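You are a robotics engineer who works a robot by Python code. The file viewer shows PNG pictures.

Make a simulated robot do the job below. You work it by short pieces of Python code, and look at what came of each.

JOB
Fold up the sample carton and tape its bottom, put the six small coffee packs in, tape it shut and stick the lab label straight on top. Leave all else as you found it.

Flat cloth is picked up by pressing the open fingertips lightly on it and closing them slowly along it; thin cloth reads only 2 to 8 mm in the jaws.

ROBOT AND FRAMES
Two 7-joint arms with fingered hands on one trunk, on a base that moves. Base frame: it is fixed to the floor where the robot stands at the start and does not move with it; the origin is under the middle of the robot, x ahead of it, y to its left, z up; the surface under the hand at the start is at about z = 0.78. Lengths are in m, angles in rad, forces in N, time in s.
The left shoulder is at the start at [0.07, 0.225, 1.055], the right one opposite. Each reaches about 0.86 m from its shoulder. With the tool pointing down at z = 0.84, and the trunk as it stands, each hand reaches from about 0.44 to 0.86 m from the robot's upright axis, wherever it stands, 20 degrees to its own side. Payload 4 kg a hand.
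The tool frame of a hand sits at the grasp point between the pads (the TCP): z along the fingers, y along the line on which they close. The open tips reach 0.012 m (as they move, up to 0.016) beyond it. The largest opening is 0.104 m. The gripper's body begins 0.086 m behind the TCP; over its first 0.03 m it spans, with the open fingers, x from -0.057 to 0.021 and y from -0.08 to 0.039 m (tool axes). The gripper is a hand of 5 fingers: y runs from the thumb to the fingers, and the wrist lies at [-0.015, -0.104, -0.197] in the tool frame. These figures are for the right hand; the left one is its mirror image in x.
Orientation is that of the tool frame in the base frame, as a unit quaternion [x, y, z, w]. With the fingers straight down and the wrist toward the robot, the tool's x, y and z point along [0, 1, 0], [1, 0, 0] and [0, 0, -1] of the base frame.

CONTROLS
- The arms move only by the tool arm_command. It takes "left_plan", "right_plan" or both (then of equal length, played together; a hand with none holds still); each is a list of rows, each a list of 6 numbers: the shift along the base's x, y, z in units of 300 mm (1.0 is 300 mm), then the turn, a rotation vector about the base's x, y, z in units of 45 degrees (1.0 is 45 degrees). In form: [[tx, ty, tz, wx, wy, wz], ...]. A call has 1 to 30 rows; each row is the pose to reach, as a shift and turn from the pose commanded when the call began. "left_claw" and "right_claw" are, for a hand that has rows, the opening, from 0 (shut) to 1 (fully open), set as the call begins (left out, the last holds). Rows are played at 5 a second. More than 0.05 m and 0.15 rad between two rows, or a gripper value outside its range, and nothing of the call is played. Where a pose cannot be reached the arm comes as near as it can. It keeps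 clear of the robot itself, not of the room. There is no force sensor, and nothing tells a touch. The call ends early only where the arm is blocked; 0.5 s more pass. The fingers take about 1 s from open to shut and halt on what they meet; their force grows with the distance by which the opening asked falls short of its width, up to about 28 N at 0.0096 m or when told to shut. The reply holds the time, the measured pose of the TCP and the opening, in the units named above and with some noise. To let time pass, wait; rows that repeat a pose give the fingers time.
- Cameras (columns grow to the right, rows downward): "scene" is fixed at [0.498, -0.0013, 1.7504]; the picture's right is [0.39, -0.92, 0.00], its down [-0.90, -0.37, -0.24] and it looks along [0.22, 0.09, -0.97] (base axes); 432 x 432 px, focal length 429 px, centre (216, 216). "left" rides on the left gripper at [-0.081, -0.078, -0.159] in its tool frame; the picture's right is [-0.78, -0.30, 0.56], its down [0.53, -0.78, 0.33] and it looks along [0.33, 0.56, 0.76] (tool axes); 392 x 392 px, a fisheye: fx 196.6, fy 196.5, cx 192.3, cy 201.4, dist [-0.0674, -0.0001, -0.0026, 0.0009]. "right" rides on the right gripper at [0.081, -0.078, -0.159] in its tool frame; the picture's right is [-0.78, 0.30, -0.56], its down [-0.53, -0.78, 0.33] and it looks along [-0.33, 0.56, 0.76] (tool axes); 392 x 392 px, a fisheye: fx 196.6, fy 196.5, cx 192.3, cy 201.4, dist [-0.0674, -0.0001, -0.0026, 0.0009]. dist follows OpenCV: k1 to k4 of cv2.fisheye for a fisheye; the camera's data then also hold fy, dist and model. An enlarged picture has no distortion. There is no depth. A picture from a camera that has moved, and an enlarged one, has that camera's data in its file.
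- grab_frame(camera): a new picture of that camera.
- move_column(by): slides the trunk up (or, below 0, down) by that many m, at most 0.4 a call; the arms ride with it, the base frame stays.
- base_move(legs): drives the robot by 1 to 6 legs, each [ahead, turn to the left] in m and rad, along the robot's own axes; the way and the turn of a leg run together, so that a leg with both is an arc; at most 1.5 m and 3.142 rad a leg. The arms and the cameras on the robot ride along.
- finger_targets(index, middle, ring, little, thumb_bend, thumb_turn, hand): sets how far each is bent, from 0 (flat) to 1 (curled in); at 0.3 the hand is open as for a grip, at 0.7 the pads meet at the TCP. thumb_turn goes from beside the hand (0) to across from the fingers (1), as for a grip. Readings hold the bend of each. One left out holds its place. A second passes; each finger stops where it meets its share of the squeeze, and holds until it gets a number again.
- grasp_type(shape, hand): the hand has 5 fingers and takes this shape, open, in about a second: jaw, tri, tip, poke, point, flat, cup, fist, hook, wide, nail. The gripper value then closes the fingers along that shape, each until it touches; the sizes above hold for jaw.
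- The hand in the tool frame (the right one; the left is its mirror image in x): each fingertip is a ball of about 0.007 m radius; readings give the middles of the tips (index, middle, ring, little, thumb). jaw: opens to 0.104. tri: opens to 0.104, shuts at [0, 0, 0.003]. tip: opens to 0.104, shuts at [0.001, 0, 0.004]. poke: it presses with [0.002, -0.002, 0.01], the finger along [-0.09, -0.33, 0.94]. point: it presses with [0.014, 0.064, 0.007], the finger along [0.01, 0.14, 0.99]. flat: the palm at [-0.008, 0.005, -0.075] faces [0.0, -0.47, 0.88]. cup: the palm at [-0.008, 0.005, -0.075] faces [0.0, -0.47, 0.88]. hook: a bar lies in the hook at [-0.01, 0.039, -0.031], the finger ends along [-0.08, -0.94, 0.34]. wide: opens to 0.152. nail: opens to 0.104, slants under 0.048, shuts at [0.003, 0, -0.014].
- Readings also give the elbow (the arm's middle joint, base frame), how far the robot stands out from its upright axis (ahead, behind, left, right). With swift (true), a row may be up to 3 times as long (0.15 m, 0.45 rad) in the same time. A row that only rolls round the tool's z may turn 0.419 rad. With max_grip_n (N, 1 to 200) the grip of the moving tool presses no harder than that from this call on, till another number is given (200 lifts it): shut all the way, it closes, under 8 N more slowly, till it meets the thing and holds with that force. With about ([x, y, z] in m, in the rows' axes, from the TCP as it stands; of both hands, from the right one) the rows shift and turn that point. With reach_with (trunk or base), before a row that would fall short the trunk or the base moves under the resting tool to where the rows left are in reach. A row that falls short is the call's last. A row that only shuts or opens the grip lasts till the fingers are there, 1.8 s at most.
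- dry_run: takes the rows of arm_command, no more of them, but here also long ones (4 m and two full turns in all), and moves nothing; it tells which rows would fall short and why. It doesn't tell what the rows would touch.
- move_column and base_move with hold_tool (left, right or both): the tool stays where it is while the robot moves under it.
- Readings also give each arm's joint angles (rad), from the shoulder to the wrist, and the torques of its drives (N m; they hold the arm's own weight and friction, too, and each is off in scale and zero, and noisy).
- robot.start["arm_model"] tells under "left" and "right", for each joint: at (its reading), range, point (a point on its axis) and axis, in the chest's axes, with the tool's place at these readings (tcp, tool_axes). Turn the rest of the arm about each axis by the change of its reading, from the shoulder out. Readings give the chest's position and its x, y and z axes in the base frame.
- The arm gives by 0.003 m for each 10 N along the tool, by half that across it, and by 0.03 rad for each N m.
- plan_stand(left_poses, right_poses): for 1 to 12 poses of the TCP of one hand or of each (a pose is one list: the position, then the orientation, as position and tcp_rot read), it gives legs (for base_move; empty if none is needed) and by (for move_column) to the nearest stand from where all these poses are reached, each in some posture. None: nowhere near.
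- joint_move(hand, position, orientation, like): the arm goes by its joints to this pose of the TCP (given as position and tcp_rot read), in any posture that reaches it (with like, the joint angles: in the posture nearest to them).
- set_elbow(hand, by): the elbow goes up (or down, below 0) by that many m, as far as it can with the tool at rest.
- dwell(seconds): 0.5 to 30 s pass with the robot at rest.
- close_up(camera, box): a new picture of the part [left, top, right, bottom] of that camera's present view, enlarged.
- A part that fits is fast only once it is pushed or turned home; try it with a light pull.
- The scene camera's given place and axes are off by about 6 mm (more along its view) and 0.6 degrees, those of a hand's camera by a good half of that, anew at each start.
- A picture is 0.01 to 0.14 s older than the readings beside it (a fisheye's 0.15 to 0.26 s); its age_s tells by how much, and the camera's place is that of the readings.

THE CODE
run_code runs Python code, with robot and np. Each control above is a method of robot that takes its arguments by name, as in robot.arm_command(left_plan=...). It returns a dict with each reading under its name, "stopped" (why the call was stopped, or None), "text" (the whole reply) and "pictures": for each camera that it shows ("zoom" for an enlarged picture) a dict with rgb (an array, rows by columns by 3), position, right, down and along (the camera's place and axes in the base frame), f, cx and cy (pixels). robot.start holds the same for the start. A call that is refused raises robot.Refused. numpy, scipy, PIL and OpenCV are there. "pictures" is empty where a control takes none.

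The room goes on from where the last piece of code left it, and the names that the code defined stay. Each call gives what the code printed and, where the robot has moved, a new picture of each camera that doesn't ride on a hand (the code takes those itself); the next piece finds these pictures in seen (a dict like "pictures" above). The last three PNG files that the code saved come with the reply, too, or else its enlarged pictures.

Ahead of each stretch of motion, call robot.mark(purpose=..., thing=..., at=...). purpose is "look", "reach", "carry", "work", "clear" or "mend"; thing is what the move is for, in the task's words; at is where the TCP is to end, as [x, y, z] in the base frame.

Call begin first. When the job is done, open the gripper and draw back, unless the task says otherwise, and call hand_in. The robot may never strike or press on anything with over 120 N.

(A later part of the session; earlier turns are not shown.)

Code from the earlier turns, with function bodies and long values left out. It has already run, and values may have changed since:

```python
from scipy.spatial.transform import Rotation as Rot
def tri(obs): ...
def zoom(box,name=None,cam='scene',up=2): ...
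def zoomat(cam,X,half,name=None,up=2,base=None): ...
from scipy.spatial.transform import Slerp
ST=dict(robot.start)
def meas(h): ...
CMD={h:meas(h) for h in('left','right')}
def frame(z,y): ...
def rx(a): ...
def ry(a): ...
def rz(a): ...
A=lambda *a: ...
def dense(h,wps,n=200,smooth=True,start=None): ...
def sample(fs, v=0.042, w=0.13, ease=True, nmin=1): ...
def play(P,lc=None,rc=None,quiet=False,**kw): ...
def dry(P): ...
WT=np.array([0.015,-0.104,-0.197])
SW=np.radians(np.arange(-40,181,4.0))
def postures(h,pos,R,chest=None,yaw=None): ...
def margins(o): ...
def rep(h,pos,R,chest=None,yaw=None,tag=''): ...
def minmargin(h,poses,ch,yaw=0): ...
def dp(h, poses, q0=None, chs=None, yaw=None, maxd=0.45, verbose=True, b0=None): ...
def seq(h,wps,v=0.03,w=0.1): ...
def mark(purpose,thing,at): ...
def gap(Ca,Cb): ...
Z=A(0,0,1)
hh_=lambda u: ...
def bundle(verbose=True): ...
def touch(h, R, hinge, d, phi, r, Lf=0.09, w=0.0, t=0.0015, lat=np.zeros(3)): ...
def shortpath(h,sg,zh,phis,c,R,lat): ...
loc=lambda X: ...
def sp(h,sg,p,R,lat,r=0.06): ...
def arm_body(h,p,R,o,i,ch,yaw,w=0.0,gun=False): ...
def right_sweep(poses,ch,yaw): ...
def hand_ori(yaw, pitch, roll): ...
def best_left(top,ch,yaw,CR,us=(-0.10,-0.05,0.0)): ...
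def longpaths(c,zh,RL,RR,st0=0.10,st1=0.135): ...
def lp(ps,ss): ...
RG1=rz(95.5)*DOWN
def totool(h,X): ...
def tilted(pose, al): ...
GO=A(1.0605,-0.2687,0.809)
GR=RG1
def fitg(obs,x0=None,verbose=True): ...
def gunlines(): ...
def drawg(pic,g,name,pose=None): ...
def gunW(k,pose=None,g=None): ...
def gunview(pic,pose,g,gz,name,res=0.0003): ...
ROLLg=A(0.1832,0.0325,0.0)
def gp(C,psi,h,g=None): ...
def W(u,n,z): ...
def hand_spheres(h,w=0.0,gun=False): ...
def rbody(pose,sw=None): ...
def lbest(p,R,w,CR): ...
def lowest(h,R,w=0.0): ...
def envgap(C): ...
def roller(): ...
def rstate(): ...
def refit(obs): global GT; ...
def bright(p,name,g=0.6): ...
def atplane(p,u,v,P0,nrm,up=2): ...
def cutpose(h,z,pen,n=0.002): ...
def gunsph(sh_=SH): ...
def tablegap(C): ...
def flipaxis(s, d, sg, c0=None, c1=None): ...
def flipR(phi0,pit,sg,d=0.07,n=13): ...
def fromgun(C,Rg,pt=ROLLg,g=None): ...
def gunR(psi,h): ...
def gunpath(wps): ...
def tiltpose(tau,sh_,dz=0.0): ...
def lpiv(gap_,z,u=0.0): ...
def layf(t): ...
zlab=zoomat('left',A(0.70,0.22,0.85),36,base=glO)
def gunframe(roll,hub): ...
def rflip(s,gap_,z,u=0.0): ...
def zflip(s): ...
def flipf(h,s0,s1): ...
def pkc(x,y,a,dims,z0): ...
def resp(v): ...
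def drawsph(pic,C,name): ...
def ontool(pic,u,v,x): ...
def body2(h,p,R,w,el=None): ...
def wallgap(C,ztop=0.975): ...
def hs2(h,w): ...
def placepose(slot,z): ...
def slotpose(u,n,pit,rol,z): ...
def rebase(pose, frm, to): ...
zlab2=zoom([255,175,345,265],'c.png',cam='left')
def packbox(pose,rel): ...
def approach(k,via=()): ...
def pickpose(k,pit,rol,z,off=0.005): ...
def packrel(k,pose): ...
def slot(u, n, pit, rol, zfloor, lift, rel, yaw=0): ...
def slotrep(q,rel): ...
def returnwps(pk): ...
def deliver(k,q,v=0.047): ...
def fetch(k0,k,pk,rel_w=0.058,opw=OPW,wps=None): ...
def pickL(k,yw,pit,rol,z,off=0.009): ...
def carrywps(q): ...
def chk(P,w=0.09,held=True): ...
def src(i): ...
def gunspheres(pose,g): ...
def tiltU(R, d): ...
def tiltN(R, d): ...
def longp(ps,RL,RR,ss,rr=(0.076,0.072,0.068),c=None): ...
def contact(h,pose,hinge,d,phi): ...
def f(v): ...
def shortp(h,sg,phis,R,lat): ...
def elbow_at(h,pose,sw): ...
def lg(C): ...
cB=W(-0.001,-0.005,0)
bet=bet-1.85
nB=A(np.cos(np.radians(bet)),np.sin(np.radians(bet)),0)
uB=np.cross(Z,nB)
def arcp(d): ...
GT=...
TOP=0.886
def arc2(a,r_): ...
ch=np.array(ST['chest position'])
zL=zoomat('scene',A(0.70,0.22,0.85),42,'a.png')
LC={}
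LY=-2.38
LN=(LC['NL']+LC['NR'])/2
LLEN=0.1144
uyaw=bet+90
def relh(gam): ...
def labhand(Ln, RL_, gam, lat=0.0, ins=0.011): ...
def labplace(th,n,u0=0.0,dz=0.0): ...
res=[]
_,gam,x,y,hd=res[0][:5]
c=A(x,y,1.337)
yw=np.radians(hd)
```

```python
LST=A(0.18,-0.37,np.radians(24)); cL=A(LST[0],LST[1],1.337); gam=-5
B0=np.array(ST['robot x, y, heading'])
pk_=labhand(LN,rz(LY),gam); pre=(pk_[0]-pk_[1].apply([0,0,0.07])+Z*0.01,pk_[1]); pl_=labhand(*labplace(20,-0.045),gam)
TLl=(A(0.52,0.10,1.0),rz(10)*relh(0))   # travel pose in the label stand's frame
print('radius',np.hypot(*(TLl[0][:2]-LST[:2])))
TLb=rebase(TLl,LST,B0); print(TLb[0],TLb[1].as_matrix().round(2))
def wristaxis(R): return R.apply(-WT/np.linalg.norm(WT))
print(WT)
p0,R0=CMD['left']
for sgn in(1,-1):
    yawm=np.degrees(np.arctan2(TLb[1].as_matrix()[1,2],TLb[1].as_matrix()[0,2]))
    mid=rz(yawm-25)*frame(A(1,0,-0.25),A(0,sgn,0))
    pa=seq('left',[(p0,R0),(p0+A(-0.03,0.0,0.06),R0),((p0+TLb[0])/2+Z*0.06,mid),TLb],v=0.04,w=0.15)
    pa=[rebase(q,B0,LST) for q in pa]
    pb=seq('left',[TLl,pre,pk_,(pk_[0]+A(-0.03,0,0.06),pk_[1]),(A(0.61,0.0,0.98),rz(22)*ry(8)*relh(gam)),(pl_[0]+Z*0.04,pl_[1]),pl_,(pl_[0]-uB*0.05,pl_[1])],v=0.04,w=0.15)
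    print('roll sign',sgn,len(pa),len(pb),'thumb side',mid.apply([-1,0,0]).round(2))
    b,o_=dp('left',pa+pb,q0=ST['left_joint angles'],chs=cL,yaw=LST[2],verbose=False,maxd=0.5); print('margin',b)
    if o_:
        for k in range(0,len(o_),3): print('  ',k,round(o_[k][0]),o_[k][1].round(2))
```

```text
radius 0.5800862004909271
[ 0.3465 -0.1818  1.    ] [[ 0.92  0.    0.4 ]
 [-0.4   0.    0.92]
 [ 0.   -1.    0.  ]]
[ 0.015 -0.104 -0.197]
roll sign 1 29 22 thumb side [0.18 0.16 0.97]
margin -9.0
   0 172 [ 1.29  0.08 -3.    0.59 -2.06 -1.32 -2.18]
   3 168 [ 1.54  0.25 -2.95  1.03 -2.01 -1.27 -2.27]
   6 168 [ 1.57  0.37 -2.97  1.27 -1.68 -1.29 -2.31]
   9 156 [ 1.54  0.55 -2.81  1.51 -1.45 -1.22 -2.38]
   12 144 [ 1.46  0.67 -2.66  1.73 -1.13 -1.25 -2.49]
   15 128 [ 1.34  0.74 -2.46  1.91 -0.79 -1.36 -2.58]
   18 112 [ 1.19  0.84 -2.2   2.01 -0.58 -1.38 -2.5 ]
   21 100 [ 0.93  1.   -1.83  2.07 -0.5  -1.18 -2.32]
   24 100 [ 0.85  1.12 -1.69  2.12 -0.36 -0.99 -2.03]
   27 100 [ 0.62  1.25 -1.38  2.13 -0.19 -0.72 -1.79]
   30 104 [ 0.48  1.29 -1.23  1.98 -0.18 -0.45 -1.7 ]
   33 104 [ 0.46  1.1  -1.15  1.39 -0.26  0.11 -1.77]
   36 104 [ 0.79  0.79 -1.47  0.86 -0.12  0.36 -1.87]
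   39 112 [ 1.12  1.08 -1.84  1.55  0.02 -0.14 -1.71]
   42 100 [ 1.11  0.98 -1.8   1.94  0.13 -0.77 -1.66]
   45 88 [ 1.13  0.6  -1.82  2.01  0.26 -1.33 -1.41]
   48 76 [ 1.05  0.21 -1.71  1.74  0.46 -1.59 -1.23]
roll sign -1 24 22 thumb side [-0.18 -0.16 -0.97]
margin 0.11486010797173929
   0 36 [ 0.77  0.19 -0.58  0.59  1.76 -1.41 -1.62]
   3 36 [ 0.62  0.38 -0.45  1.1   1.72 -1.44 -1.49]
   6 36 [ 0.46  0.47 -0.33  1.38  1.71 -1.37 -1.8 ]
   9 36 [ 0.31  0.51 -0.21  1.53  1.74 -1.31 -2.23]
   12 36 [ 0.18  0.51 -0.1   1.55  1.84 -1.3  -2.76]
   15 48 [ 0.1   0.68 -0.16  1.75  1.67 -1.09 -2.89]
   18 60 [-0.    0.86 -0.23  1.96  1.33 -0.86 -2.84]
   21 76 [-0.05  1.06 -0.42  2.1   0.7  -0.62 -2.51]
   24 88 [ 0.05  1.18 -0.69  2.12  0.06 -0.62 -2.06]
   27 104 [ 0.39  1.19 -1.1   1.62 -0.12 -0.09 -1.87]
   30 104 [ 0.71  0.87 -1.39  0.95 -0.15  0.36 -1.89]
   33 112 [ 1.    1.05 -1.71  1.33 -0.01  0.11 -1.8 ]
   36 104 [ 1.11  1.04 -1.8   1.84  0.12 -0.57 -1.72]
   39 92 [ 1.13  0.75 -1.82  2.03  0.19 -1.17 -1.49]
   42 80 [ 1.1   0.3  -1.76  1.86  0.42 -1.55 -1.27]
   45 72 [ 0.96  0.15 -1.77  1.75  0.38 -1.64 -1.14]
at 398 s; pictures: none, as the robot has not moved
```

```python
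mid=rz(yawm-25)*frame(A(1,0,-0.25),A(0,1,0))
pa=[rebase(q,B0,LST) for q in seq('left',[(p0,R0),(p0+A(-0.03,0.0,0.06),R0),((p0+TLb[0])/2+Z*0.06,mid),TLb],v=0.04,w=0.15)]
dp('left',pa,q0=ST['left_joint angles'],chs=cL,yaw=LST[2],maxd=0.5)
for nm,q in(('travel',TLl),('pre',pre),('pick',pk_),('mid',(A(0.61,0.0,0.98),rz(22)*ry(8)*relh(gam))),('place',pl_)):
    o,D=postures('left',*q,cL,LST[2]); m=margins(o); print(nm,round(D,3))
    for s in(0,20,40,60,80,100):
        i=np.abs(np.degrees(SW)-s).argmin(); print('   ',s,o['Q'][0,i].round(2),round(m[0,i],2),'|',o['Q'][1,i,4:].round(2),round(m[1,i],2),o['el'][i].round(2))
```

```text
left margin 0.09
   0 36 [ 0.77  0.19 -0.58  0.59  1.76 -1.41 -1.62]
   4 36 [ 0.52  0.41 -0.38  1.11  1.87 -1.3  -1.19]
   9 36 [ 0.11  0.45 -0.19  1.51  2.02 -0.74 -0.81]
   14 48 [-0.08  0.61 -0.45  1.85  2.04  0.21 -0.31]
   18 68 [ 0.23  0.86 -1.    2.01  2.4   0.96  0.08]
   23 108 [ 1.12  1.04 -2.02  2.11  2.74  1.11  1.15]
   28 124 [ 1.56  1.18 -2.47  2.12  2.75  0.72  1.99]
travel 0.347
    0 [-0.16 -0.07  0.39  2.12  0.54 -1.19  2.5 ] -0.04 | [-2.6   1.19 -0.64] -0.04 [ 0.13 -0.16  1.01]
    20 [-0.25  0.21  0.21  2.12  0.56 -1.02  2.8 ] 0.2 | [-2.58  1.02 -0.34] 0.28 [ 0.07 -0.09  1.02]
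    40 [-0.29  0.51  0.04  2.12  0.52 -0.86  3.13] -0.13 | [-2.62  0.86 -0.01] 0.24 [ 0.03 -0.01  1.06]
    60 [-0.27  0.8  -0.16  2.12  0.39 -0.72 -2.76] 0.24 | [-2.75  0.72  0.38] 0.11 [0.02 0.06 1.11]
    80 [-0.11  1.08 -0.48  2.12  0.17 -0.63 -2.27] 0.39 | [-2.97  0.63  0.87] -0.11 [0.04 0.13 1.17]
    100 [ 0.49  1.29 -1.22  2.12 -0.12 -0.62 -1.74] 0.39 | [3.03 0.62 1.41] -0.16 [0.08 0.17 1.24]
pre 0.571
    0 [ 0.29  0.21  0.59  1.07  0.93 -1.16  1.69] 0.61 | [-2.21  1.16 -1.45] 0.61 [ 0.22 -0.02  1.03]
    20 [ 0.21  0.36  0.31  1.07  1.18 -1.01  1.8 ] 0.76 | [-1.96  1.01 -1.35] 0.76 [0.18 0.01 1.04]
    40 [ 0.18  0.53  0.02  1.07  1.44 -0.83  1.85] 0.93 | [-1.7   0.83 -1.29] 0.93 [0.15 0.05 1.06]
    60 [ 0.21  0.7  -0.3   1.07  1.75 -0.65  1.85] 1.03 | [-1.4   0.65 -1.29] 1.03 [0.13 0.08 1.09]
    80 [ 0.33  0.85 -0.68  1.07  2.15 -0.48  1.72] 0.71 | [-0.99  0.48 -1.42] 1.03 [0.13 0.12 1.13]
    100 [ 0.55  0.95 -1.16  1.07  2.77 -0.36  1.37] 0.09 | [-0.37  0.36 -1.77] 1.03 [0.15 0.15 1.17]
pick 0.602
    0 [ 0.44  0.22  0.44  0.83  0.96 -0.99  1.69] 0.62 | [-2.18  0.99 -1.45] 0.62 [0.26 0.   1.06]
    20 [ 0.4   0.35  0.13  0.83  1.23 -0.87  1.77] 0.75 | [-1.91  0.87 -1.37] 0.75 [0.23 0.03 1.06]
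    40 [ 0.41  0.49 -0.2   0.83  1.52 -0.73  1.81] 0.79 | [-1.62  0.73 -1.33] 0.79 [0.21 0.06 1.08]
    60 [ 0.47  0.61 -0.55  0.83  1.86 -0.58  1.78] 0.79 | [-1.28  0.58 -1.36] 0.79 [0.21 0.09 1.1 ]
    80 [ 0.58  0.71 -0.95  0.83  2.3  -0.46  1.64] 0.56 | [-0.84  0.46 -1.5 ] 0.79 [0.21 0.11 1.13]
    100 [ 0.75  0.77 -1.38  0.83  2.9  -0.38  1.34] -0.04 | [-0.24  0.38 -1.8 ] 0.79 [0.22 0.13 1.16]
mid 0.374
    0 [-0.05  0.01 -0.18  2.02 -0.04 -1.19 -3.08] -0.08 | [3.11 1.19 0.06] -0.24 [ 0.16 -0.13  1.01]
    20 [ 0.04  0.28 -0.39  2.02  0.02 -1.19 -2.75] 0.25 | [-3.13  1.19  0.39] -0.26 [ 0.15 -0.05  1.02]
    40 [ 0.19  0.53 -0.65  2.02  0.07 -1.18 -2.42] 0.49 | [-3.08  1.18  0.72] -0.21 [0.15 0.04 1.05]
    60 [ 0.45  0.73 -1.01  2.02  0.11 -1.16 -2.1 ] 0.49 | [-3.03  1.16  1.05] -0.17 [0.18 0.1  1.11]
    80 [ 0.83  0.82 -1.48  2.02  0.14 -1.12 -1.76] 0.49 | [-3.    1.12  1.38] -0.14 [0.22 0.14 1.18]
    100 [ 1.24  0.78 -1.97  2.02  0.16 -1.07 -1.42] 0.49 | [-2.98  1.07  1.72] -0.12 [0.28 0.16 1.25]
place 0.459
    0 [ 0.15 -0.13 -0.72  1.67 -0.46 -1.51 -2.2 ] -0.03 | [2.68 1.51 0.94] -0.03 [ 0.23 -0.16  1.02]
    20 [ 0.33  0.04 -0.96  1.67 -0.24 -1.6  -1.95] 0.35 | [2.9  1.6  1.19] -0.04 [ 0.26 -0.09  1.03]
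    40 [ 0.55  0.16 -1.22  1.67  0.   -1.63 -1.68] 0.38 | [-3.14  1.63  1.46] -0.28 [ 0.3  -0.03  1.06]
    60 [ 0.8   0.21 -1.51  1.67  0.24 -1.6  -1.42] 0.41 | [-2.9   1.6   1.72] -0.04 [0.35 0.   1.11]
    80 [ 1.06  0.19 -1.8   1.67  0.46 -1.51 -1.17] 0.5 | [-2.68  1.51  1.97] 0.18 [0.39 0.02 1.17]
    100 [ 1.29  0.09 -2.08  1.67  0.66 -1.36 -0.94] 0.49 | [-2.48  1.36  2.2 ] 0.38 [0.43 0.   1.24]
at 398 s; pictures: none, as the robot has not moved
```

```python
print(hs2('left',0.0).round(3)[-32:])
def relh(gam): g=np.radians(gam); return frame(A(np.cos(g),np.sin(g),0),A(0,0,1))
def boxgap(C):
    l=np.stack([(C[:,:3]-cB)@uB,(C[:,:3]-cB)@nB,C[:,2]],1); q=np.clip(l,[-0.132,-0.0915,0.78],[0.132,0.0915,TOP]); d=np.linalg.norm(l-q,axis=1)-C[:,3]; return round(float(d.min()),4),int(d.argmin())
for gam in(0,-15,-30):
    pk_=labhand(LN,rz(LY),gam); print('gam',gam,'pick table gap',[round(float(tablegap(body2('left',*pk_,w))),3) for w in(0,0.03)])
    for th in(16,20,24,28):
        pl_=labhand(*labplace(th,-0.045),gam); print('    th',th,boxgap(body2('left',*pl_,0.0)),boxgap(body2('left',*pl_,0.015)),'| TL flap',boxgap(body2('left',*labhand(*labplace(th,0.045),gam),0.0)))
```

```text
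[[ 0.046  0.027 -0.071  0.01 ]
 [ 0.046  0.026 -0.085  0.011]
 [-0.004  0.018 -0.086  0.017]
 [-0.001 -0.001 -0.1    0.018]
 [ 0.001 -0.021 -0.114  0.02 ]
 [ 0.004 -0.04  -0.128  0.021]
 [ 0.017  0.018 -0.086  0.017]
 [ 0.017 -0.001 -0.1    0.018]
 [ 0.016 -0.021 -0.114  0.02 ]
 [ 0.016 -0.04  -0.128  0.021]
 [ 0.038  0.018 -0.086  0.017]
 [ 0.035 -0.001 -0.1    0.018]
 [ 0.032 -0.021 -0.114  0.02 ]
 [ 0.029 -0.04  -0.128  0.021]
 [-0.    -0.007  0.003  0.009]
 [-0.    -0.012 -0.006  0.009]
 [-0.    -0.017 -0.015  0.01 ]
 [-0.    -0.017 -0.015  0.009]
 [-0.    -0.024 -0.032  0.01 ]
 [-0.001 -0.031 -0.049  0.012]
 [-0.001 -0.031 -0.049  0.014]
 [-0.001 -0.027 -0.063  0.015]
 [-0.    -0.024 -0.076  0.017]
 [-0.    -0.02  -0.09   0.018]
 [ 0.015 -0.058 -0.14   0.035]
 [ 0.015 -0.072 -0.156  0.035]
 [ 0.015 -0.085 -0.172  0.035]
 [ 0.015 -0.104 -0.197  0.04 ]
 [-0.086 -0.085 -0.168  0.021]
 [-0.03  -0.08  -0.165  0.009]
 [-0.05  -0.082 -0.166  0.009]
 [-0.07  -0.083 -0.167  0.009]]
gam 0 pick table gap [0.028, 0.021]
    th 16 (-0.0007, 58) (-0.004, 58) | TL flap (-0.0007, 58)
    th 20 (0.0104, 58) (0.0071, 58) | TL flap (0.0104, 58)
    th 24 (0.0213, 58) (0.0181, 58) | TL flap (0.0213, 58)
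    th 28 (0.0321, 58) (0.0272, 52) | TL flap (0.0321, 58)
gam -15 pick table gap [0.026, 0.021]
    th 16 (-0.0011, 58) (-0.0044, 58) | TL flap (-0.0011, 58)
    th 20 (0.0098, 58) (0.0066, 58) | TL flap (0.0098, 58)
    th 24 (0.0207, 58) (0.0175, 58) | TL flap (0.0207, 58)
    th 28 (0.0313, 58) (0.0272, 52) | TL flap (0.0313, 58)
gam -30 pick table gap [0.009, 0.009]
    th 16 (-0.0025, 58) (-0.0058, 58) | TL flap (-0.0025, 58)
    th 20 (0.0081, 58) (0.0049, 58) | TL flap (0.0081, 58)
    th 24 (0.0186, 58) (0.0154, 58) | TL flap (0.0164, 62)
    th 28 (0.029, 58) (0.0259, 58) | TL flap (0.0268, 62)
at 398 s; pictures: none, as the robot has not moved
```

```python
res=[]
for gam in(-12,0,15):
    pk_=labhand(LN,rz(LY),gam); pre=(pk_[0]-pk_[1].apply([0,0,0.06]),pk_[1]); pl_=labhand(*labplace(19,-0.045),gam); out_=(pl_[0]-uB*0.05,pl_[1])
    for x in(0.13,0.18,0.23):
      for y in(-0.46,-0.40,-0.34,-0.28):
        for hd in(15,25,35):
          for zc in(0.9,1.0,1.1):
            c=A(x,y,zc); yw=np.radians(hd)
            wd=min(np.hypot(*((p+R.apply(WT))[:2]-c[:2])) for p,R in(pre,pl_,out_))
            if wd<0.31: continue
            Dm=max(postures('left',*q,c,yw)[1] for q in(pk_,pl_))
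            if Dm>0.615: continue
            m=minmargin('left',[pre,pk_,pl_,out_],c,yw)
            if m.max()<0.1: continue
            pins=[[(W(0.05,-0.045,0.895),hand_ori(py,0,0)),(W(-0.045,-0.045,0.895),hand_ori(py,0,0))] for py in(80,110)]
            mp=[minmargin('right',p_,c,yw)[0] for p_ in pins]; Dr=postures('right',*pins[1][0],c,yw)[1]
            res.append((round(float(min(m.max(),max(mp))),2),gam,x,y,hd,zc,np.round(m,2).tolist(),np.round(mp,2).tolist(),round(float(wd),2),round(float(Dm),3),round(float(Dr),3)))
res.sort(key=lambda r:-r[0])
for r_ in res[:14]: print(r_)
_,gam,x,y,hd,zc=res[0][:6]; c=A(x,y,zc); yw=np.radians(hd)
for nm,q in(('pick',labhand(LN,rz(LY),gam)),('place',labhand(*labplace(19,-0.045),gam))):
    o,D=postures('left',*q,c,yw); m=margins(o); print(nm,round(D,3))
    for s in(0,20,40,60,80,100):
        i=np.abs(np.degrees(SW)-s).argmin(); print('   ',s,o['Q'][0,i].round(2),round(m[0,i],2),'|',o['Q'][1,i,4:].round(2),round(m[1,i],2),o['el'][i].round(2))
```

```text
(0.38, 15, 0.13, -0.46, 25, 1.0, [0.38, 0.38], [0.39, -1.0], 0.34, 0.597, 0.652)
(0.32, 15, 0.13, -0.4, 15, 1.1, [0.32, 0.32], [0.33, -1.0], 0.33, 0.585, 0.646)
(0.31, 15, 0.13, -0.4, 15, 1.0, [0.33, 0.33], [0.31, -1.0], 0.33, 0.531, 0.652)
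(0.3, 15, 0.13, -0.4, 25, 1.1, [0.3, 0.3], [0.64, 0.52], 0.33, 0.608, 0.605)
(0.27, 0, 0.13, -0.46, 25, 0.9, [0.37, 0.37], [0.27, -1.0], 0.32, 0.603, 0.673)
(0.27, 15, 0.13, -0.46, 25, 0.9, [0.3, 0.3], [0.27, -1.0], 0.34, 0.563, 0.673)
(0.26, 15, 0.13, -0.4, 25, 1.0, [0.26, 0.26], [0.63, 0.49], 0.33, 0.557, 0.612)
(0.23, 15, 0.13, -0.46, 35, 0.9, [0.23, 0.23], [0.64, 0.39], 0.34, 0.595, 0.634)
(0.23, 15, 0.13, -0.34, 15, 1.0, [0.23, 0.23], [0.53, 0.37], 0.33, 0.493, 0.616)
(0.22, 15, 0.13, -0.34, 15, 1.1, [0.22, 0.22], [0.55, 0.4], 0.33, 0.55, 0.609)
(0.2, 15, 0.13, -0.4, 15, 0.9, [0.26, 0.26], [0.2, -1.0], 0.33, 0.492, 0.674)
(0.18, 15, 0.13, -0.4, 25, 0.9, [0.18, 0.18], [0.55, 0.34], 0.33, 0.52, 0.635)
(0.18, 15, 0.13, -0.34, 25, 1.1, [0.18, 0.18], [0.69, 0.74], 0.33, 0.575, 0.568)
(0.16, 15, 0.13, -0.4, 35, 1.0, [0.16, 0.16], [0.72, 0.79], 0.33, 0.588, 0.571)
pick 0.597
    0 [ 0.67  0.29  0.34  0.87  2.45 -0.87 -2.21] 0.41 | [-0.69  0.87  0.93] 0.69 [ 0.25 -0.05  0.77]
    20 [ 0.64  0.43  0.04  0.87  2.88 -0.81 -2.39] -0.02 | [-0.26  0.81  0.75] 0.83 [ 0.22 -0.02  0.77]
    40 [ 0.66  0.57 -0.29  0.87 -2.94 -0.8  -2.6 ] -0.08 | [0.2  0.8  0.54] 0.83 [0.2  0.01 0.79]
    60 [ 0.74  0.69 -0.66  0.87 -2.5  -0.86 -2.79] 0.21 | [0.64 0.86 0.35] 0.83 [0.18 0.04 0.82]
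    80 [ 0.89  0.79 -1.08  0.87 -2.11 -0.98 -2.92] 0.09 | [1.04 0.98 0.23] 0.83 [0.18 0.06 0.85]
    100 [ 1.09  0.82 -1.54  0.87 -1.76 -1.12 -2.98] 0.02 | [1.38 1.12 0.16] 0.83 [0.19 0.07 0.89]
place 0.428
    0 [ 0.34 -0.27 -0.64  1.81 -1.63 -1.11  0.88] 0.04 | [ 1.51  1.11 -2.26] 0.04 [ 0.25 -0.27  0.71]
    20 [ 0.53 -0.07 -0.84  1.81 -1.43 -1.39  0.89] 0.33 | [ 1.71  1.39 -2.25] 0.33 [ 0.27 -0.19  0.72]
    40 [ 0.74  0.08 -1.07  1.81 -1.22 -1.67  0.96] 0.34 | [ 1.92  1.67 -2.18] 0.34 [ 0.3  -0.12  0.76]
    60 [ 0.99  0.18 -1.33  1.81 -0.99 -1.92  1.09] 0.09 | [ 2.15  1.92 -2.05] 0.09 [ 0.33 -0.07  0.82]
    80 [ 1.26  0.21 -1.6   1.81 -0.69 -2.13  1.3 ] -0.12 | [ 2.45  2.13 -1.84] -0.12 [ 0.36 -0.05  0.9 ]
    100 [ 1.52  0.16 -1.88  1.81 -0.3  -2.26  1.61] -0.25 | [ 2.84  2.26 -1.54] -0.25 [ 0.38 -0.06  0.98]
at 398 s; pictures: none, as the robot has not moved
```

```python
res=[]
WR=WT*A(-1,1,1)
for gam in(-10,0,15):
    pk_=labhand(LN,rz(LY),gam); pre=(pk_[0]-pk_[1].apply([0,0,0.06]),pk_[1]); pl_=labhand(*labplace(19,-0.045),gam); out_=(pl_[0]-uB*0.05,pl_[1])
    for x in(0.06,0.12,0.18,0.24):
      for y in(-0.25,-0.17,-0.09,0.0,0.08):
        for hd in(-15,0,15,30):
          for zc in(0.95,1.05,1.15):
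            c=A(x,y,zc); yw=np.radians(hd)
            wd=min(np.hypot(*((p+R.apply(WR))[:2]-c[:2])) for p,R in(pre,pl_,out_))
            if wd<0.31: continue
            Dm=max(postures('right',*q,c,yw)[1] for q in(pk_,pl_))
            if Dm>0.615: continue
            m1=minmargin('right',[pre,pk_],c,yw); m2=minmargin('right',[pl_,out_],c,yw)
            if min(m1.max(),m2.max())<0.2: continue
            pins=[[(W(0.05,-0.045,0.895),hand_ori(py,0,0)),(W(-0.045,-0.045,0.895),hand_ori(py,0,0))] for py in(-60,-30)]
            mp=[minmargin('left',p_,c,yw)[0] for p_ in pins]; Dr=postures('left',*pins[0][0],c,yw)[1]
            res.append((round(float(min(m1.max(),m2.max(),max(mp))),2),gam,x,y,hd,zc,np.round(m1,2).tolist(),np.round(m2,2).tolist(),np.round(mp,2).tolist(),round(float(wd),2),round(float(Dm),3),round(float(Dr),3)))
res.sort(key=lambda r:-r[0])
for r_ in res[:14]: print(r_)
_,gam,x,y,hd,zc=res[0][:6]; c=A(x,y,zc); yw=np.radians(hd)
for nm,q in(('pick',labhand(LN,rz(LY),gam)),('place',labhand(*labplace(19,-0.045),gam))):
    o,D=postures('right',*q,c,yw); m=margins(o); print(nm,round(D,3))
    for s in(0,20,40,60,80,100):
        i=np.abs(np.degrees(SW)-s).argmin(); print('   ',s,o['Q'][0,i].round(2),round(m[0,i],2),'|',o['Q'][1,i,4:].round(2),round(m[1,i],2),o['el'][i].round(2))
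```

```text
(0.23, 15, 0.06, -0.09, 15, 0.95, [0.23, 0.23], [0.3, 0.3], [0.23, 0.3], 0.41, 0.561, 0.621)
(0.22, 15, 0.12, 0.0, 0, 0.95, [0.22, 0.22], [0.37, 0.37], [0.51, 0.44], 0.31, 0.508, 0.535)
(0.21, 15, 0.06, 0.0, 0, 0.95, [0.21, 0.21], [0.57, 0.57], [0.43, 0.39], 0.36, 0.541, 0.588)
(0.2, 0, 0.06, 0.08, 0, 1.05, [0.25, 0.25], [0.63, 0.63], [0.2, 0.15], 0.35, 0.562, 0.607)
(0.2, 15, 0.06, 0.08, 0, 1.05, [0.41, 0.41], [0.78, 0.84], [0.2, 0.15], 0.34, 0.536, 0.607)
(0.2, 15, 0.06, 0.08, 0, 1.15, [0.28, 0.28], [0.7, 1.03], [0.2, 0.15], 0.34, 0.597, 0.609)
(0.19, 15, 0.18, -0.09, 30, 1.15, [0.25, 0.25], [0.31, 0.31], [0.19, 0.15], 0.32, 0.583, 0.55)
(0.17, 0, 0.12, 0.0, 15, 1.05, [0.27, 0.27], [0.21, 0.21], [0.17, 0.12], 0.34, 0.547, 0.577)
(0.17, 15, 0.12, 0.0, 15, 1.05, [0.46, 0.46], [0.38, 0.38], [0.17, 0.12], 0.31, 0.512, 0.577)
(0.17, 15, 0.12, 0.0, 15, 1.15, [0.36, 0.36], [0.54, 0.6], [0.17, 0.12], 0.31, 0.577, 0.579)
(0.16, 0, 0.06, 0.08, 0, 0.95, [0.3, 0.3], [0.52, 0.52], [0.16, 0.12], 0.35, 0.516, 0.622)
(0.16, 15, 0.06, 0.08, 0, 0.95, [0.46, 0.46], [0.73, 0.73], [0.16, 0.12], 0.34, 0.487, 0.622)
(0.15, 15, 0.12, 0.0, 15, 0.95, [0.48, 0.48], [0.25, 0.25], [0.15, 0.11], 0.31, 0.461, 0.593)
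(0.07, 15, 0.12, -0.09, 30, 1.15, [0.34, 0.34], [0.42, 0.42], [0.04, 0.07], 0.36, 0.596, 0.608)
pick 0.561
    0 [ 0.5  -0.44 -0.66  1.14 -2.24 -0.84  1.87] -0.04 | [ 0.9   0.84 -1.27] -0.04 [ 0.3 -0.1  0.7]
    20 [ 0.64 -0.32 -0.91  1.14 -1.88 -1.01  1.76] 0.09 | [ 1.26  1.01 -1.39] 0.09 [ 0.34 -0.13  0.71]
    40 [ 0.8  -0.22 -1.17  1.14 -1.58 -1.2   1.72] 0.18 | [ 1.57  1.2  -1.42] 0.18 [ 0.39 -0.14  0.74]
    60 [ 0.98 -0.17 -1.43  1.14 -1.29 -1.4   1.75] 0.23 | [ 1.85  1.4  -1.39] 0.23 [ 0.43 -0.15  0.77]
    80 [ 1.17 -0.17 -1.7   1.14 -1.01 -1.57  1.83] 0.23 | [ 2.13  1.57 -1.31] 0.23 [ 0.45 -0.14  0.82]
    100 [ 1.35 -0.22 -1.96  1.14 -0.71 -1.72  1.96] 0.18 | [ 2.43  1.72 -1.19] 0.18 [ 0.46 -0.12  0.87]
place 0.349
    0 [ 0.34  0.15  0.4   2.12  1.44 -1.06 -0.6 ] 0.39 | [-1.7   1.06  2.54] 0.39 [ 0.32 -0.31  0.65]
    20 [ 0.24  0.43  0.24  2.12  1.58 -0.75 -0.58] 0.39 | [-1.56  0.75  2.57] 0.39 [ 0.31 -0.4   0.67]
    40 [ 0.18  0.72  0.09  2.12  1.79 -0.44 -0.64] 0.39 | [-1.36  0.44  2.5 ] 0.39 [ 0.3  -0.48  0.71]
    60 [ 0.19  1.02 -0.1   2.12  2.5  -0.16 -1.21] 0.36 | [-0.64  0.16  1.93] 0.39 [ 0.31 -0.55  0.78]
    80 [ 0.4   1.3  -0.49  2.12 -2.05 -0.26 -2.81] 0.19 | [1.09 0.26 0.33] 0.39 [ 0.32 -0.58  0.87]
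    100 [ 1.84  1.41 -2.09  2.12 -1.68 -0.56 -3.04] -0.04 | [1.46 0.56 0.1 ] 0.39 [ 0.34 -0.58  0.96]
at 398 s; pictures: none, as the robot has not moved
```

```python
def pinpose(u,n,z,R,h='right'):
    low,c_=lowest(h,R,0.0); return W(u,n,z)-c_*A(1,1,0)-Z*low,R
PINS={}
for gam in(0,15):
    pl_=labhand(*labplace(19,-0.045),gam); CLp=body2('left',*pl_,0.03)
    for py in(90,105,120,135):
        for pp in(0,15,30):
            q=pinpose(0.045,-0.045,0.892,hand_ori(py,pp,0)); g=gap(body2('right',*q,0.0),CLp)
            if g>0.025: PINS.setdefault(gam,[]).append((py,pp,round(float(g),3)))
print(PINS)
res=[]
for gam in(0,15):
    pk_=labhand(LN,rz(LY),gam); pre=(pk_[0]-pk_[1].apply([0,0,0.06]),pk_[1]); pl_=labhand(*labplace(19,-0.045),gam); out_=(pl_[0]-uB*0.04,pl_[1])
    for x in(0.14,0.18,0.22):
      for y in(-0.58,-0.53,-0.48,-0.43):
        for hd in(15,22,30,38):
          for zc in(0.9,1.0,1.08):
            c=A(x,y,zc); yw=np.radians(hd)
            wd=min(np.hypot(*((p+R.apply(WT))[:2]-c[:2])) for p,R in(pre,pl_,out_))
            if wd<0.255: continue
            Dm=max(postures('left',*q,c,yw)[1] for q in(pk_,pl_))
            if Dm>0.612: continue
            m1=minmargin('left',[pre,pk_],c,yw); m2=minmargin('left',[pl_,out_],c,yw)
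            if min(m1.max(),m2.max())<0.25: continue
            best=(-1,)
            for py,pp,g in PINS[gam]:
                q=pinpose(0.045,-0.045,0.892,hand_ori(py,pp,0)); o,D=postures('right',*q,c,yw)
                if o is not None and D<0.615: best=max(best,(round(float(margins(o)[0].max()),2),py,pp,round(float(D),3)))
            res.append((round(float(min(m1.max(),m2.max(),best[0])),2),gam,x,y,hd,zc,np.round(m1,2).tolist(),np.round(m2,2).tolist(),best,round(float(wd),2),round(float(Dm),3)))
res.sort(key=lambda r:-r[0])
for r_ in res[:14]: print(r_)
```

```text
{0: [(90, 0, 0.042), (90, 15, 0.034), (90, 30, 0.027), (105, 0, 0.047), (105, 15, 0.044), (105, 30, 0.043), (120, 0, 0.053), (120, 15, 0.053), (120, 30, 0.055), (135, 0, 0.056), (135, 15, 0.055), (135, 30, 0.054)], 15: [(90, 0, 0.04), (90, 15, 0.033), (105, 0, 0.046), (105, 15, 0.042), (105, 30, 0.042), (120, 0, 0.052), (120, 15, 0.052), (120, 30, 0.054), (135, 0, 0.058), (135, 15, 0.057), (135, 30, 0.055)]}
(0.42, 15, 0.14, -0.48, 22, 1.0, [0.66, 0.83], [0.44, 0.44], (0.42, 105, 30, 0.614), 0.35, 0.598)
(0.42, 15, 0.18, -0.48, 30, 1.0, [0.61, 0.83], [0.42, 0.42], (0.74, 105, 30, 0.551), 0.31, 0.598)
(0.41, 0, 0.14, -0.43, 22, 1.0, [0.7, 0.81], [0.41, 0.41], (0.72, 90, 30, 0.54), 0.31, 0.6)
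(0.4, 15, 0.22, -0.48, 22, 1.08, [0.65, 0.82], [0.4, 0.4], (0.55, 105, 30, 0.557), 0.28, 0.599)
(0.39, 15, 0.18, -0.48, 22, 1.0, [0.67, 0.99], [0.39, 0.39], (0.5, 105, 30, 0.584), 0.31, 0.578)
(0.39, 15, 0.22, -0.48, 38, 1.0, [0.56, 0.81], [0.39, 0.39], (0.98, 105, 30, 0.49), 0.28, 0.601)
(0.38, 0, 0.18, -0.43, 30, 1.0, [0.64, 0.82], [0.38, 0.38], (0.92, 90, 30, 0.476), 0.27, 0.6)
(0.38, 15, 0.14, -0.43, 15, 1.0, [0.62, 1.07], [0.4, 0.4], (0.38, 105, 30, 0.612), 0.34, 0.546)
(0.38, 15, 0.14, -0.43, 15, 1.08, [0.58, 0.92], [0.39, 0.39], (0.38, 90, 15, 0.592), 0.34, 0.587)
(0.38, 15, 0.14, -0.43, 22, 1.08, [0.56, 0.79], [0.38, 0.38], (0.6, 105, 30, 0.585), 0.34, 0.602)
(0.38, 15, 0.18, -0.53, 30, 0.9, [0.72, 0.78], [0.38, 0.38], (0.53, 105, 30, 0.599), 0.34, 0.604)
(0.37, 15, 0.18, -0.43, 15, 1.0, [0.62, 0.99], [0.37, 0.37], (0.47, 105, 30, 0.58), 0.3, 0.526)
(0.37, 15, 0.18, -0.43, 22, 1.0, [0.61, 1.05], [0.37, 0.37], (0.66, 105, 30, 0.551), 0.3, 0.541)
(0.36, 15, 0.22, -0.48, 30, 1.0, [0.62, 0.99], [0.36, 0.36], (0.78, 105, 30, 0.523), 0.28, 0.578)
at 398 s; pictures: none, as the robot has not moved
```

```python
LST=A(0.18,-0.47,np.radians(26)); ZC2=1.02; DZ2=ch[2]-ZC2; gam=10; B0=np.array(ST['robot x, y, heading'])
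TLl=(A(0.475,0.05,0.875),rz(14)*relh(0)); TLb=rebase((TLl[0]+Z*DZ2,TLl[1]),LST,B0); print(TLb[0]); rep('left',*TLb)
GTr=(A(0.0055,-0.0023,-0.0082),Rot.from_euler('YZX',[-43.8,4.7,2.1],degrees=True))
T1h=fromgun(*tiltpose(43.8,A(0,0,0),0.004),g=GTr)
HEAD=np.array([[0.193,0.029,0.028],[0.183,0.045,0.0255],[0.1955,0.0325,0.0255],[0.111,-0.04,0.028]])
def headz(q,g): return (q[0]+q[1].apply(g[0]+g[1].apply(HEAD))).round(3)
print('hand at put-down',T1h[0],(T1h[1]*RG1.inv()).as_rotvec(degrees=True)); print(headz(T1h,GTr)); print(headz(T1h,GT))
print('now',loc(gunW(ROLLg)),(CMD['right'][1]*GT[1]).as_matrix().round(2))
```

```text
[ 0.2987 -0.1825  1.1906]
 l D0.38  | q6- sw 4..128(88) best 119 m0.32 [ 1.2  1.4 -2.1  2.  -1.6 -1.5  2.7] | q6+ sw 4..128(128) best 28 m0.52 [-0.3  0.3  0.3  2.  -0.3  0.5  0.8]
hand at put-down [ 0.9935 -0.2726  0.9308] [-1.7216 -0.2523  4.8446]
[[ 0.866 -0.258  0.785]
 [ 0.87  -0.242  0.794]
 [ 0.862 -0.255  0.785]
 [ 0.932 -0.321  0.842]]
[[ 0.866 -0.222  0.788]
 [ 0.871 -0.208  0.8  ]
 [ 0.863 -0.219  0.789]
 [ 0.928 -0.299  0.831]]
now [-0.145  0.002  0.831] [[ 0.34 -0.66 -0.67]
 [ 0.29 -0.61  0.74]
 [-0.89 -0.45 -0.01]]
at 398 s; pictures: none, as the robot has not moved
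```

```python
def asgun(q): return gunW(ROLLg,q),q[1]*GT[1]
wps=[(W(-0.18,0.012,0.85),gunR(131,22)),(W(-0.19,0.10,0.875),gunR(110,14)),(W(-0.13,0.175,0.875),gunR(78,4)*ry(8)),asgun((T1h[0]+A(-0.06,-0.045,0.065),rz(18)*T1h[1]*ry(-14))),asgun((T1h[0]+A(-0.004,-0.008,0.028),T1h[1])),asgun(T1h)]
fR=gunpath(wps)
p0,R0=CMD['left']; sl=Slerp([0,1],Rot.concatenate([R0,TLb[1]]))
wl=[(p0+A(-0.008,0.006,0.035),R0),(A(0.52,-0.16,1.02),sl(0.25)),(A(0.40,-0.17,1.12),sl(0.65)),TLb]
fL0=dense('left',wl); P=sample({'left':fL0,'right':fR},0.04,0.11)
P['right']=P['right'][:-1]+[fR(0.992),fR(1.0)]; P['left']+=[P['left'][-1]]
for a,b in zip(P['left'],P['right']):
    G=gunspheres(b,GT); H=body2('right',*b,0.02); Cl=body2('left',*a,0.0)
    print(envgap(G),envgap(H)[:2],round(float(gap(np.vstack([G,H]),Cl)),3),boxgap(Cl)[0],end=' | ')
r=dry(P); dp('right',P['right'],q0=ST['right_joint angles']); dp('left',P['left'],q0=ST['left_joint angles']);
```

```text
(0.31, 0.004, 0.05) (0.425, 0.147) 0.043 0.0076 | (0.322, 0.022, 0.063) (0.442, 0.165) 0.074 0.032 | (0.322, 0.033, 0.072) (0.437, 0.173) 0.108 0.0505 | (0.314, 0.035, 0.078) (0.426, 0.176) 0.144 0.0676 | (0.301, 0.028, 0.081) (0.411, 0.172) 0.165 0.0837 | (0.288, 0.021, 0.08) (0.392, 0.166) 0.17 0.099 | (0.275, 0.026, 0.08) (0.373, 0.161) 0.175 0.1138 | (0.263, 0.031, 0.08) (0.354, 0.159) 0.188 0.1279 | (0.253, 0.041, 0.079) (0.334, 0.16) 0.203 0.1419 | (0.246, 0.054, 0.079) (0.316, 0.164) 0.222 0.156 | (0.241, 0.064, 0.079) (0.3, 0.167) 0.246 0.1701 | (0.236, 0.072, 0.077) (0.282, 0.172) 0.277 0.1843 | (0.232, 0.078, 0.076) (0.266, 0.176) 0.307 0.1985 | (0.226, 0.083, 0.073) (0.244, 0.179) 0.34 0.2128 | (0.217, 0.086, 0.07) (0.223, 0.181) 0.371 0.2272 | (0.205, 0.087, 0.067) (0.202, 0.184) 0.401 0.2416 | (0.192, 0.088, 0.063) (0.181, 0.186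) 0.429 0.256 | (0.179, 0.088, 0.059) (0.162, 0.188) 0.458 0.2703 | (0.166, 0.086, 0.056) (0.146, 0.19) 0.489 0.2845 | (0.154, 0.083, 0.052) (0.133, 0.192) 0.511 0.2987 | (0.139, 0.08, 0.049) (0.118, 0.194) 0.522 0.3127 | (0.119, 0.073, 0.047) (0.096, 0.193) 0.534 0.3266 | (0.097, 0.064, 0.044) (0.077, 0.19) 0.548 0.3394 | (0.078, 0.056, 0.04) (0.066, 0.188) 0.559 0.3423 | (0.063, 0.053, 0.024) (0.06, 0.18) 0.564 0.3419 | (0.061, 0.052, 0.019) (0.06, 0.178) 0.563 0.3417 | (0.057, 0.052, 0.011) (0.058, 0.174) 0.564 0.3417 | 27 rows: every row is in reach
left fingertips at the last pose, as now bent (base frame): [[0.307, -0.18, 1.195], [0.289, -0.176, 1.193], [0.273, -0.173, 1.193], [0.254, -0.179, 1.233], [0.3, -0.181, 1.186]]
right fingertips at the last pose, as now bent (base frame): [[0.983, -0.259, 0.927], [1.003, -0.258, 0.928], [1.02, -0.265, 0.936], [1.031, -0.273, 0.953], [0.995, -0.289, 0.928]]
right margin 0.05
   0 16 [ 0.31  0.04 -0.85  2.09  0.33 -1.6  -1.87]
   4 12 [ 0.17  0.11 -0.75  2.41  0.24 -1.76 -1.54]
   8 12 [ 0.13  0.15 -0.47  2.46  0.29 -1.82 -1.33]
   13 12 [ 0.09  0.19 -0.05  2.39  0.44 -1.79 -1.12]
   17 12 [ 0.08  0.21  0.18  2.22  0.52 -1.69 -0.93]
   21 12 [ 0.15  0.25  0.31  1.96  0.55 -1.6  -0.7 ]
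   26 12 [ 0.22  0.28  0.32  1.66  0.56 -1.45 -0.6 ]
left margin 0.31
   0 36 [ 0.79  0.2  -0.58  0.63  1.76 -1.42 -1.56]
   4 36 [ 0.55  0.41 -0.42  1.2   1.81 -1.25 -1.34]
   8 36 [ 0.32  0.5  -0.22  1.52  1.89 -1.05 -1.32]
   13 36 [ 0.04  0.52  0.04  1.76  2.06 -0.82 -1.46]
   17 36 [-0.13  0.49  0.18  1.88  2.3  -0.66 -1.71]
   21 24 [-0.19  0.28  0.36  1.96  2.38 -0.63 -1.85]
   26 16 [-0.19  0.15  0.44  1.99  2.51 -0.6  -2.03]
at 398 s; pictures: scene
```

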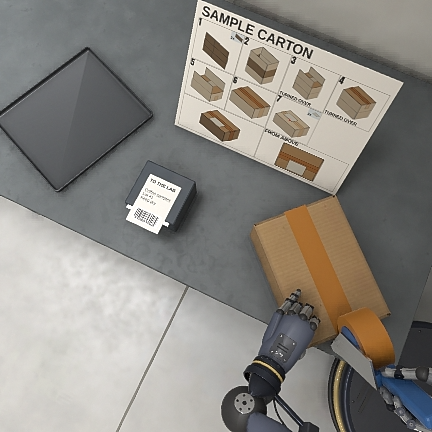

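```python
wps=[(W(-0.176,0.008,0.858),gunR(131,19)),(W(-0.168,0.05,0.912),gunR(118,8)),(W(-0.09,0.13,0.925),gunR(88,0)*ry(6)),(W(-0.01,0.175,0.895),gunR(55,-3)*ry(14)),asgun((T1h[0]+A(-0.025,-0.02,0.055),rz(8)*T1h[1]*ry(-7))),asgun((T1h[0]+A(-0.003,-0.004,0.022),T1h[1])),asgun(T1h)]
fR=gunpath(wps); P=sample({'left':fL0,'right':fR},0.04,0.11)
P['right']=P['right'][:-1]+[fR(0.992),fR(1.0)]; P['left']+=[P['left'][-1]]
out=[]
for a,b in zip(P['left'],P['right']):
    G=gunspheres(b,GT); H=body2('right',*b,0.02); Cl=body2('left',*a,0.0); out.append(envgap(G)+envgap(H)[:2]+(round(float(gap(np.vstack([G,H]),Cl)),3),))
print(np.array(out).T)
r=dry(P); dp('right',P['right'],q0=ST['right_joint angles'])
pk_=labhand(LN,rz(LY),gam); pre=(pk_[0]-pk_[1].apply([0,0,0.06]),pk_[1]); pl_=labhand(*labplace(19,-0.045),gam)
pb=seq('left',[TLl,pre,pk_,(pk_[0]+A(-0.03,0,0.05),pk_[1]),(A(0.60,0.03,0.95),rz(22)*ry(8)*relh(gam)),(pl_[0]+Z*0.04,pl_[1]),pl_,(pl_[0]-uB*0.05,pl_[1])],v=0.04,w=0.15)
dp('left',pb,q0=[-0.19,0.15,0.44,1.99,2.51,-0.6,-2.03],chs=A(LST[0],LST[1],ZC2),yaw=LST[2]);
```

```text
[[0.305 0.317 0.315 0.305 0.29  0.271 0.251 0.231 0.214 0.202 0.189 0.177 0.167 0.16  0.154 0.147 0.14  0.133 0.127 0.123 0.118 0.111 0.101 0.078 0.063 0.06
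  0.057]
 [0.002 0.021 0.028 0.03  0.025 0.021 0.023 0.024 0.029 0.037 0.044 0.051 0.058 0.063 0.067 0.07  0.072 0.074 0.073 0.072 0.07  0.069 0.066 0.056 0.052 0.052
  0.052]
 [0.05  0.071 0.095 0.114 0.12  0.124 0.127 0.128 0.129 0.129 0.125 0.119 0.112 0.104 0.098 0.092 0.087 0.082 0.076 0.071 0.065 0.058 0.05  0.04  0.024 0.019
  0.011]
 [0.415 0.42  0.425 0.415 0.396 0.375 0.351 0.326 0.303 0.282 0.26  0.237 0.215 0.196 0.18  0.16  0.141 0.125 0.111 0.102 0.094 0.087 0.08  0.064 0.059 0.059
  0.058]
 [0.142 0.164 0.182 0.195 0.197 0.199 0.202 0.203 0.205 0.206 0.205 0.202 0.199 0.195 0.192 0.191 0.19  0.19  0.191 0.192 0.193 0.193 0.194 0.186 0.18  0.177
  0.174]
 [0.036 0.051 0.074 0.097 0.114 0.131 0.155 0.176 0.2   0.226 0.256 0.288 0.318 0.348 0.372 0.4   0.43  0.46  0.489 0.512 0.529 0.535 0.543 0.556 0.563 0.563
  0.564]]
27 rows: every row is in reach
left fingertips at the last pose, as now bent (base frame): [[0.307, -0.18, 1.195], [0.289, -0.176, 1.193], [0.273, -0.173, 1.193], [0.254, -0.179, 1.233], [0.3, -0.181, 1.186]]
right fingertips at the last pose, as now bent (base frame): [[0.983, -0.259, 0.927], [1.003, -0.258, 0.928], [1.02, -0.265, 0.936], [1.031, -0.273, 0.953], [0.995, -0.289, 0.928]]
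right margin 0.21
   0 24 [ 0.41  0.11 -0.9   2.07  0.43 -1.55 -1.78]
   4 24 [ 0.46  0.2  -0.61  2.26  0.69 -1.71 -1.45]
   8 24 [ 0.42  0.31 -0.34  2.3   0.72 -1.77 -1.23]
   13 24 [ 0.34  0.39 -0.13  2.18  0.61 -1.73 -1.01]
   17 24 [ 0.27  0.43  0.02  2.06  0.61 -1.64 -0.78]
   21 24 [ 0.17  0.43  0.17  1.94  0.65 -1.54 -0.55]
   26 24 [ 0.18  0.42  0.19  1.66  0.68 -1.36 -0.47]
left margin 0.29
   0 16 [-0.2   0.14  0.47  2.    2.5  -0.62 -2.  ]
   3 16 [ 0.1   0.32  0.49  1.54  2.52 -0.8  -1.96]
   7 0 [ 0.62  0.33  0.43  0.87  2.36 -1.02 -2.06]
   10 4 [ 0.36  0.24  0.41  1.57  2.08 -0.53 -1.72]
   14 28 [ 0.16  0.42 -0.21  2.14  2.11  0.51 -1.91]
   17 16 [ 0.27  0.14 -0.59  2.2   1.93  0.96 -2.26]
   21 16 [ 0.3   0.02 -0.95  2.11  1.64  1.39 -2.28]
at 398 s; pictures: scene
```

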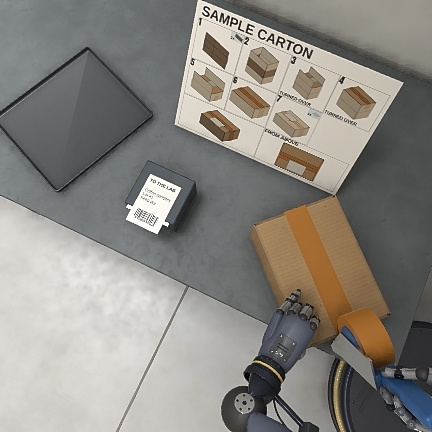

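```python
mark('carry','tape tool (back to its place)',T1h[0])
play(P); rstate()
gK=zoom([45,110,235,300],'a.png',cam='right'); zsK=zoomat('scene',A(0.93,-0.26,0.85),55,'b.png'); zsT=zoomat('scene',A(*cB[:2],0.886),95,'c.png')
```

```text
left [ 0.2998 -0.1822  1.1904] err mm [ 1.1  0.3 -0.2] deg [ 0.1 -0.  -0.4] grip 0.0001 q [-0.194, 0.133, 0.463, 1.99, 2.499, -0.625, -2.009] elb [0.28, -0.656, 1.0135]
right [ 0.9957 -0.2707  0.9298] err mm [ 2.2  1.9 -1. ] deg [-0.1 -0.5  0.1] grip 0.0177 q [0.182, 0.391, 0.215, 1.67, 0.646, -1.381, -0.499] elb [0.9207, -0.6448, 1.0403]
t 403.8 chest [0.5484, -0.7257, 1.3361] base [0.5503, -0.7248, 1.404] stopped None
rot err deg (u,n,z) [-0.4   0.34  0.1 ] bend [0.65, 0.67, 0.73, 0.78, 0.62, 1.0] tips [[0.0098, 0.0135, 0.003], [-0.0114, 0.0125, 0.0028], [-0.0262, 0.0015, -0.0048], [-0.0371, -0.0075, -0.0222], [0.0, -0.0171, 0.0028]]
at 404 s; pictures: scene, a.png, b.png, c.png
```

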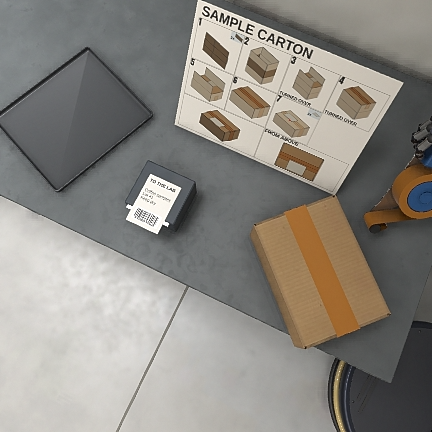

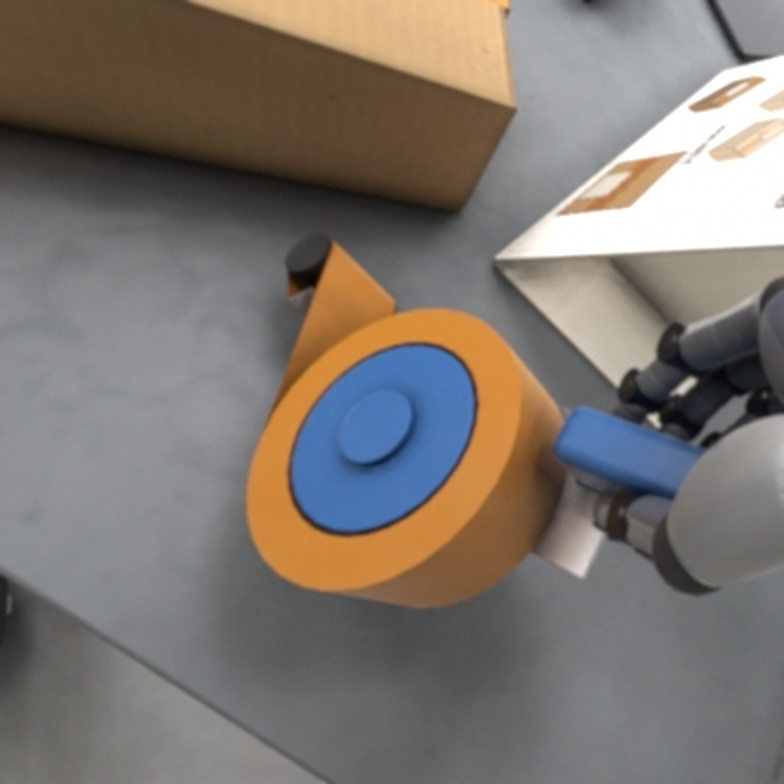

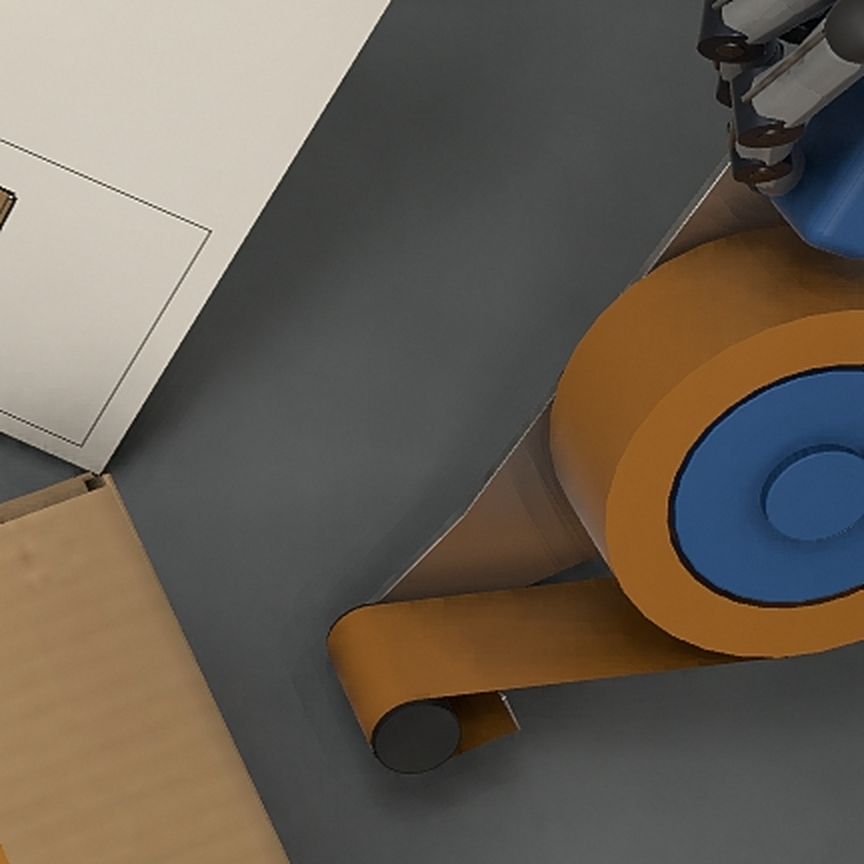

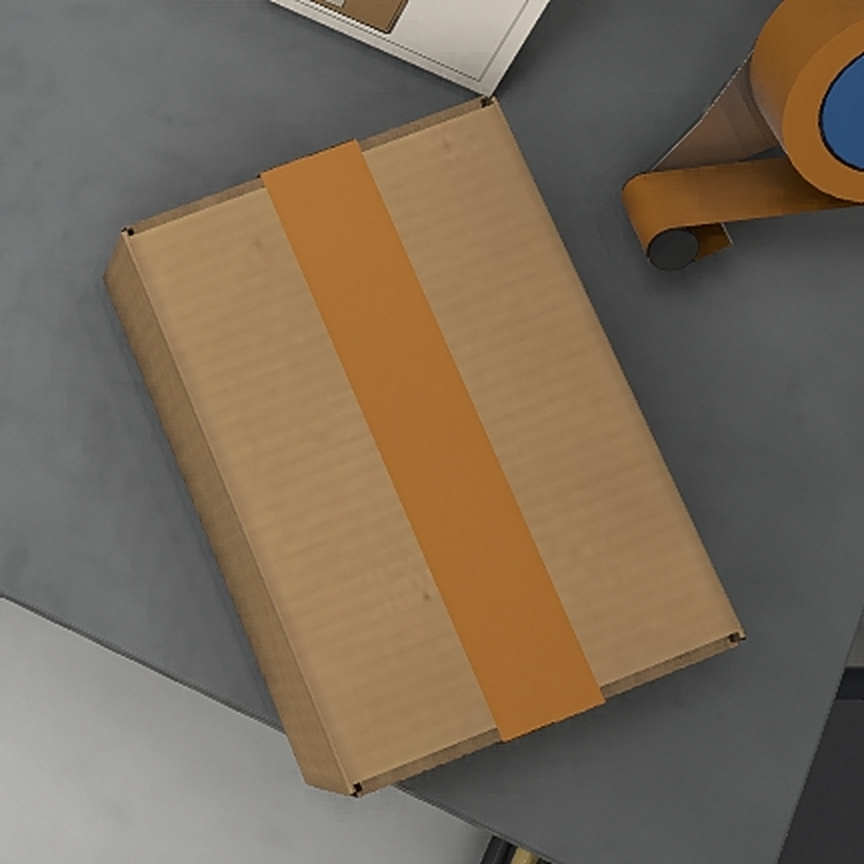

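```python
refit([(gK,308,256,'roll'),(gK,376,426,'hub'),(gK,573,428,'hn'),(gK,584,578,'pc'),(zsK,416,737,'roll'),(zsK,824,492,'hub'),(zsK,519,730,'bt')])
print(headz(meas('right'),GT)); print('home head',GO+GR.apply(HEAD[0]))
```

```text
gun in tool: origin [ 0.0104 -0.0016 -0.003 ] euler YZX [-45.5   9.8  -7.9] res [0.7, 0.7, 0.8, 1.4, 1.0, 0.6, 1.2]
tips in gun frame [[0.0064, 0.0135, 0.0065], [-0.0085, 0.013, 0.0216], [-0.026, 0.0042, 0.0256], [-0.0473, -0.0007, 0.0205], [-0.0057, -0.0162, 0.0093]]
roller [0.058 0.171 0.808] axis [ 0.672  0.303 -0.676] h -34.7
[[ 0.865 -0.235  0.781]
 [ 0.868 -0.221  0.793]
 [ 0.861 -0.233  0.782]
 [ 0.934 -0.304  0.827]]
home head [ 0.8656 -0.2583  0.781 ]
at 404 s; pictures: none, as the robot has not moved
```

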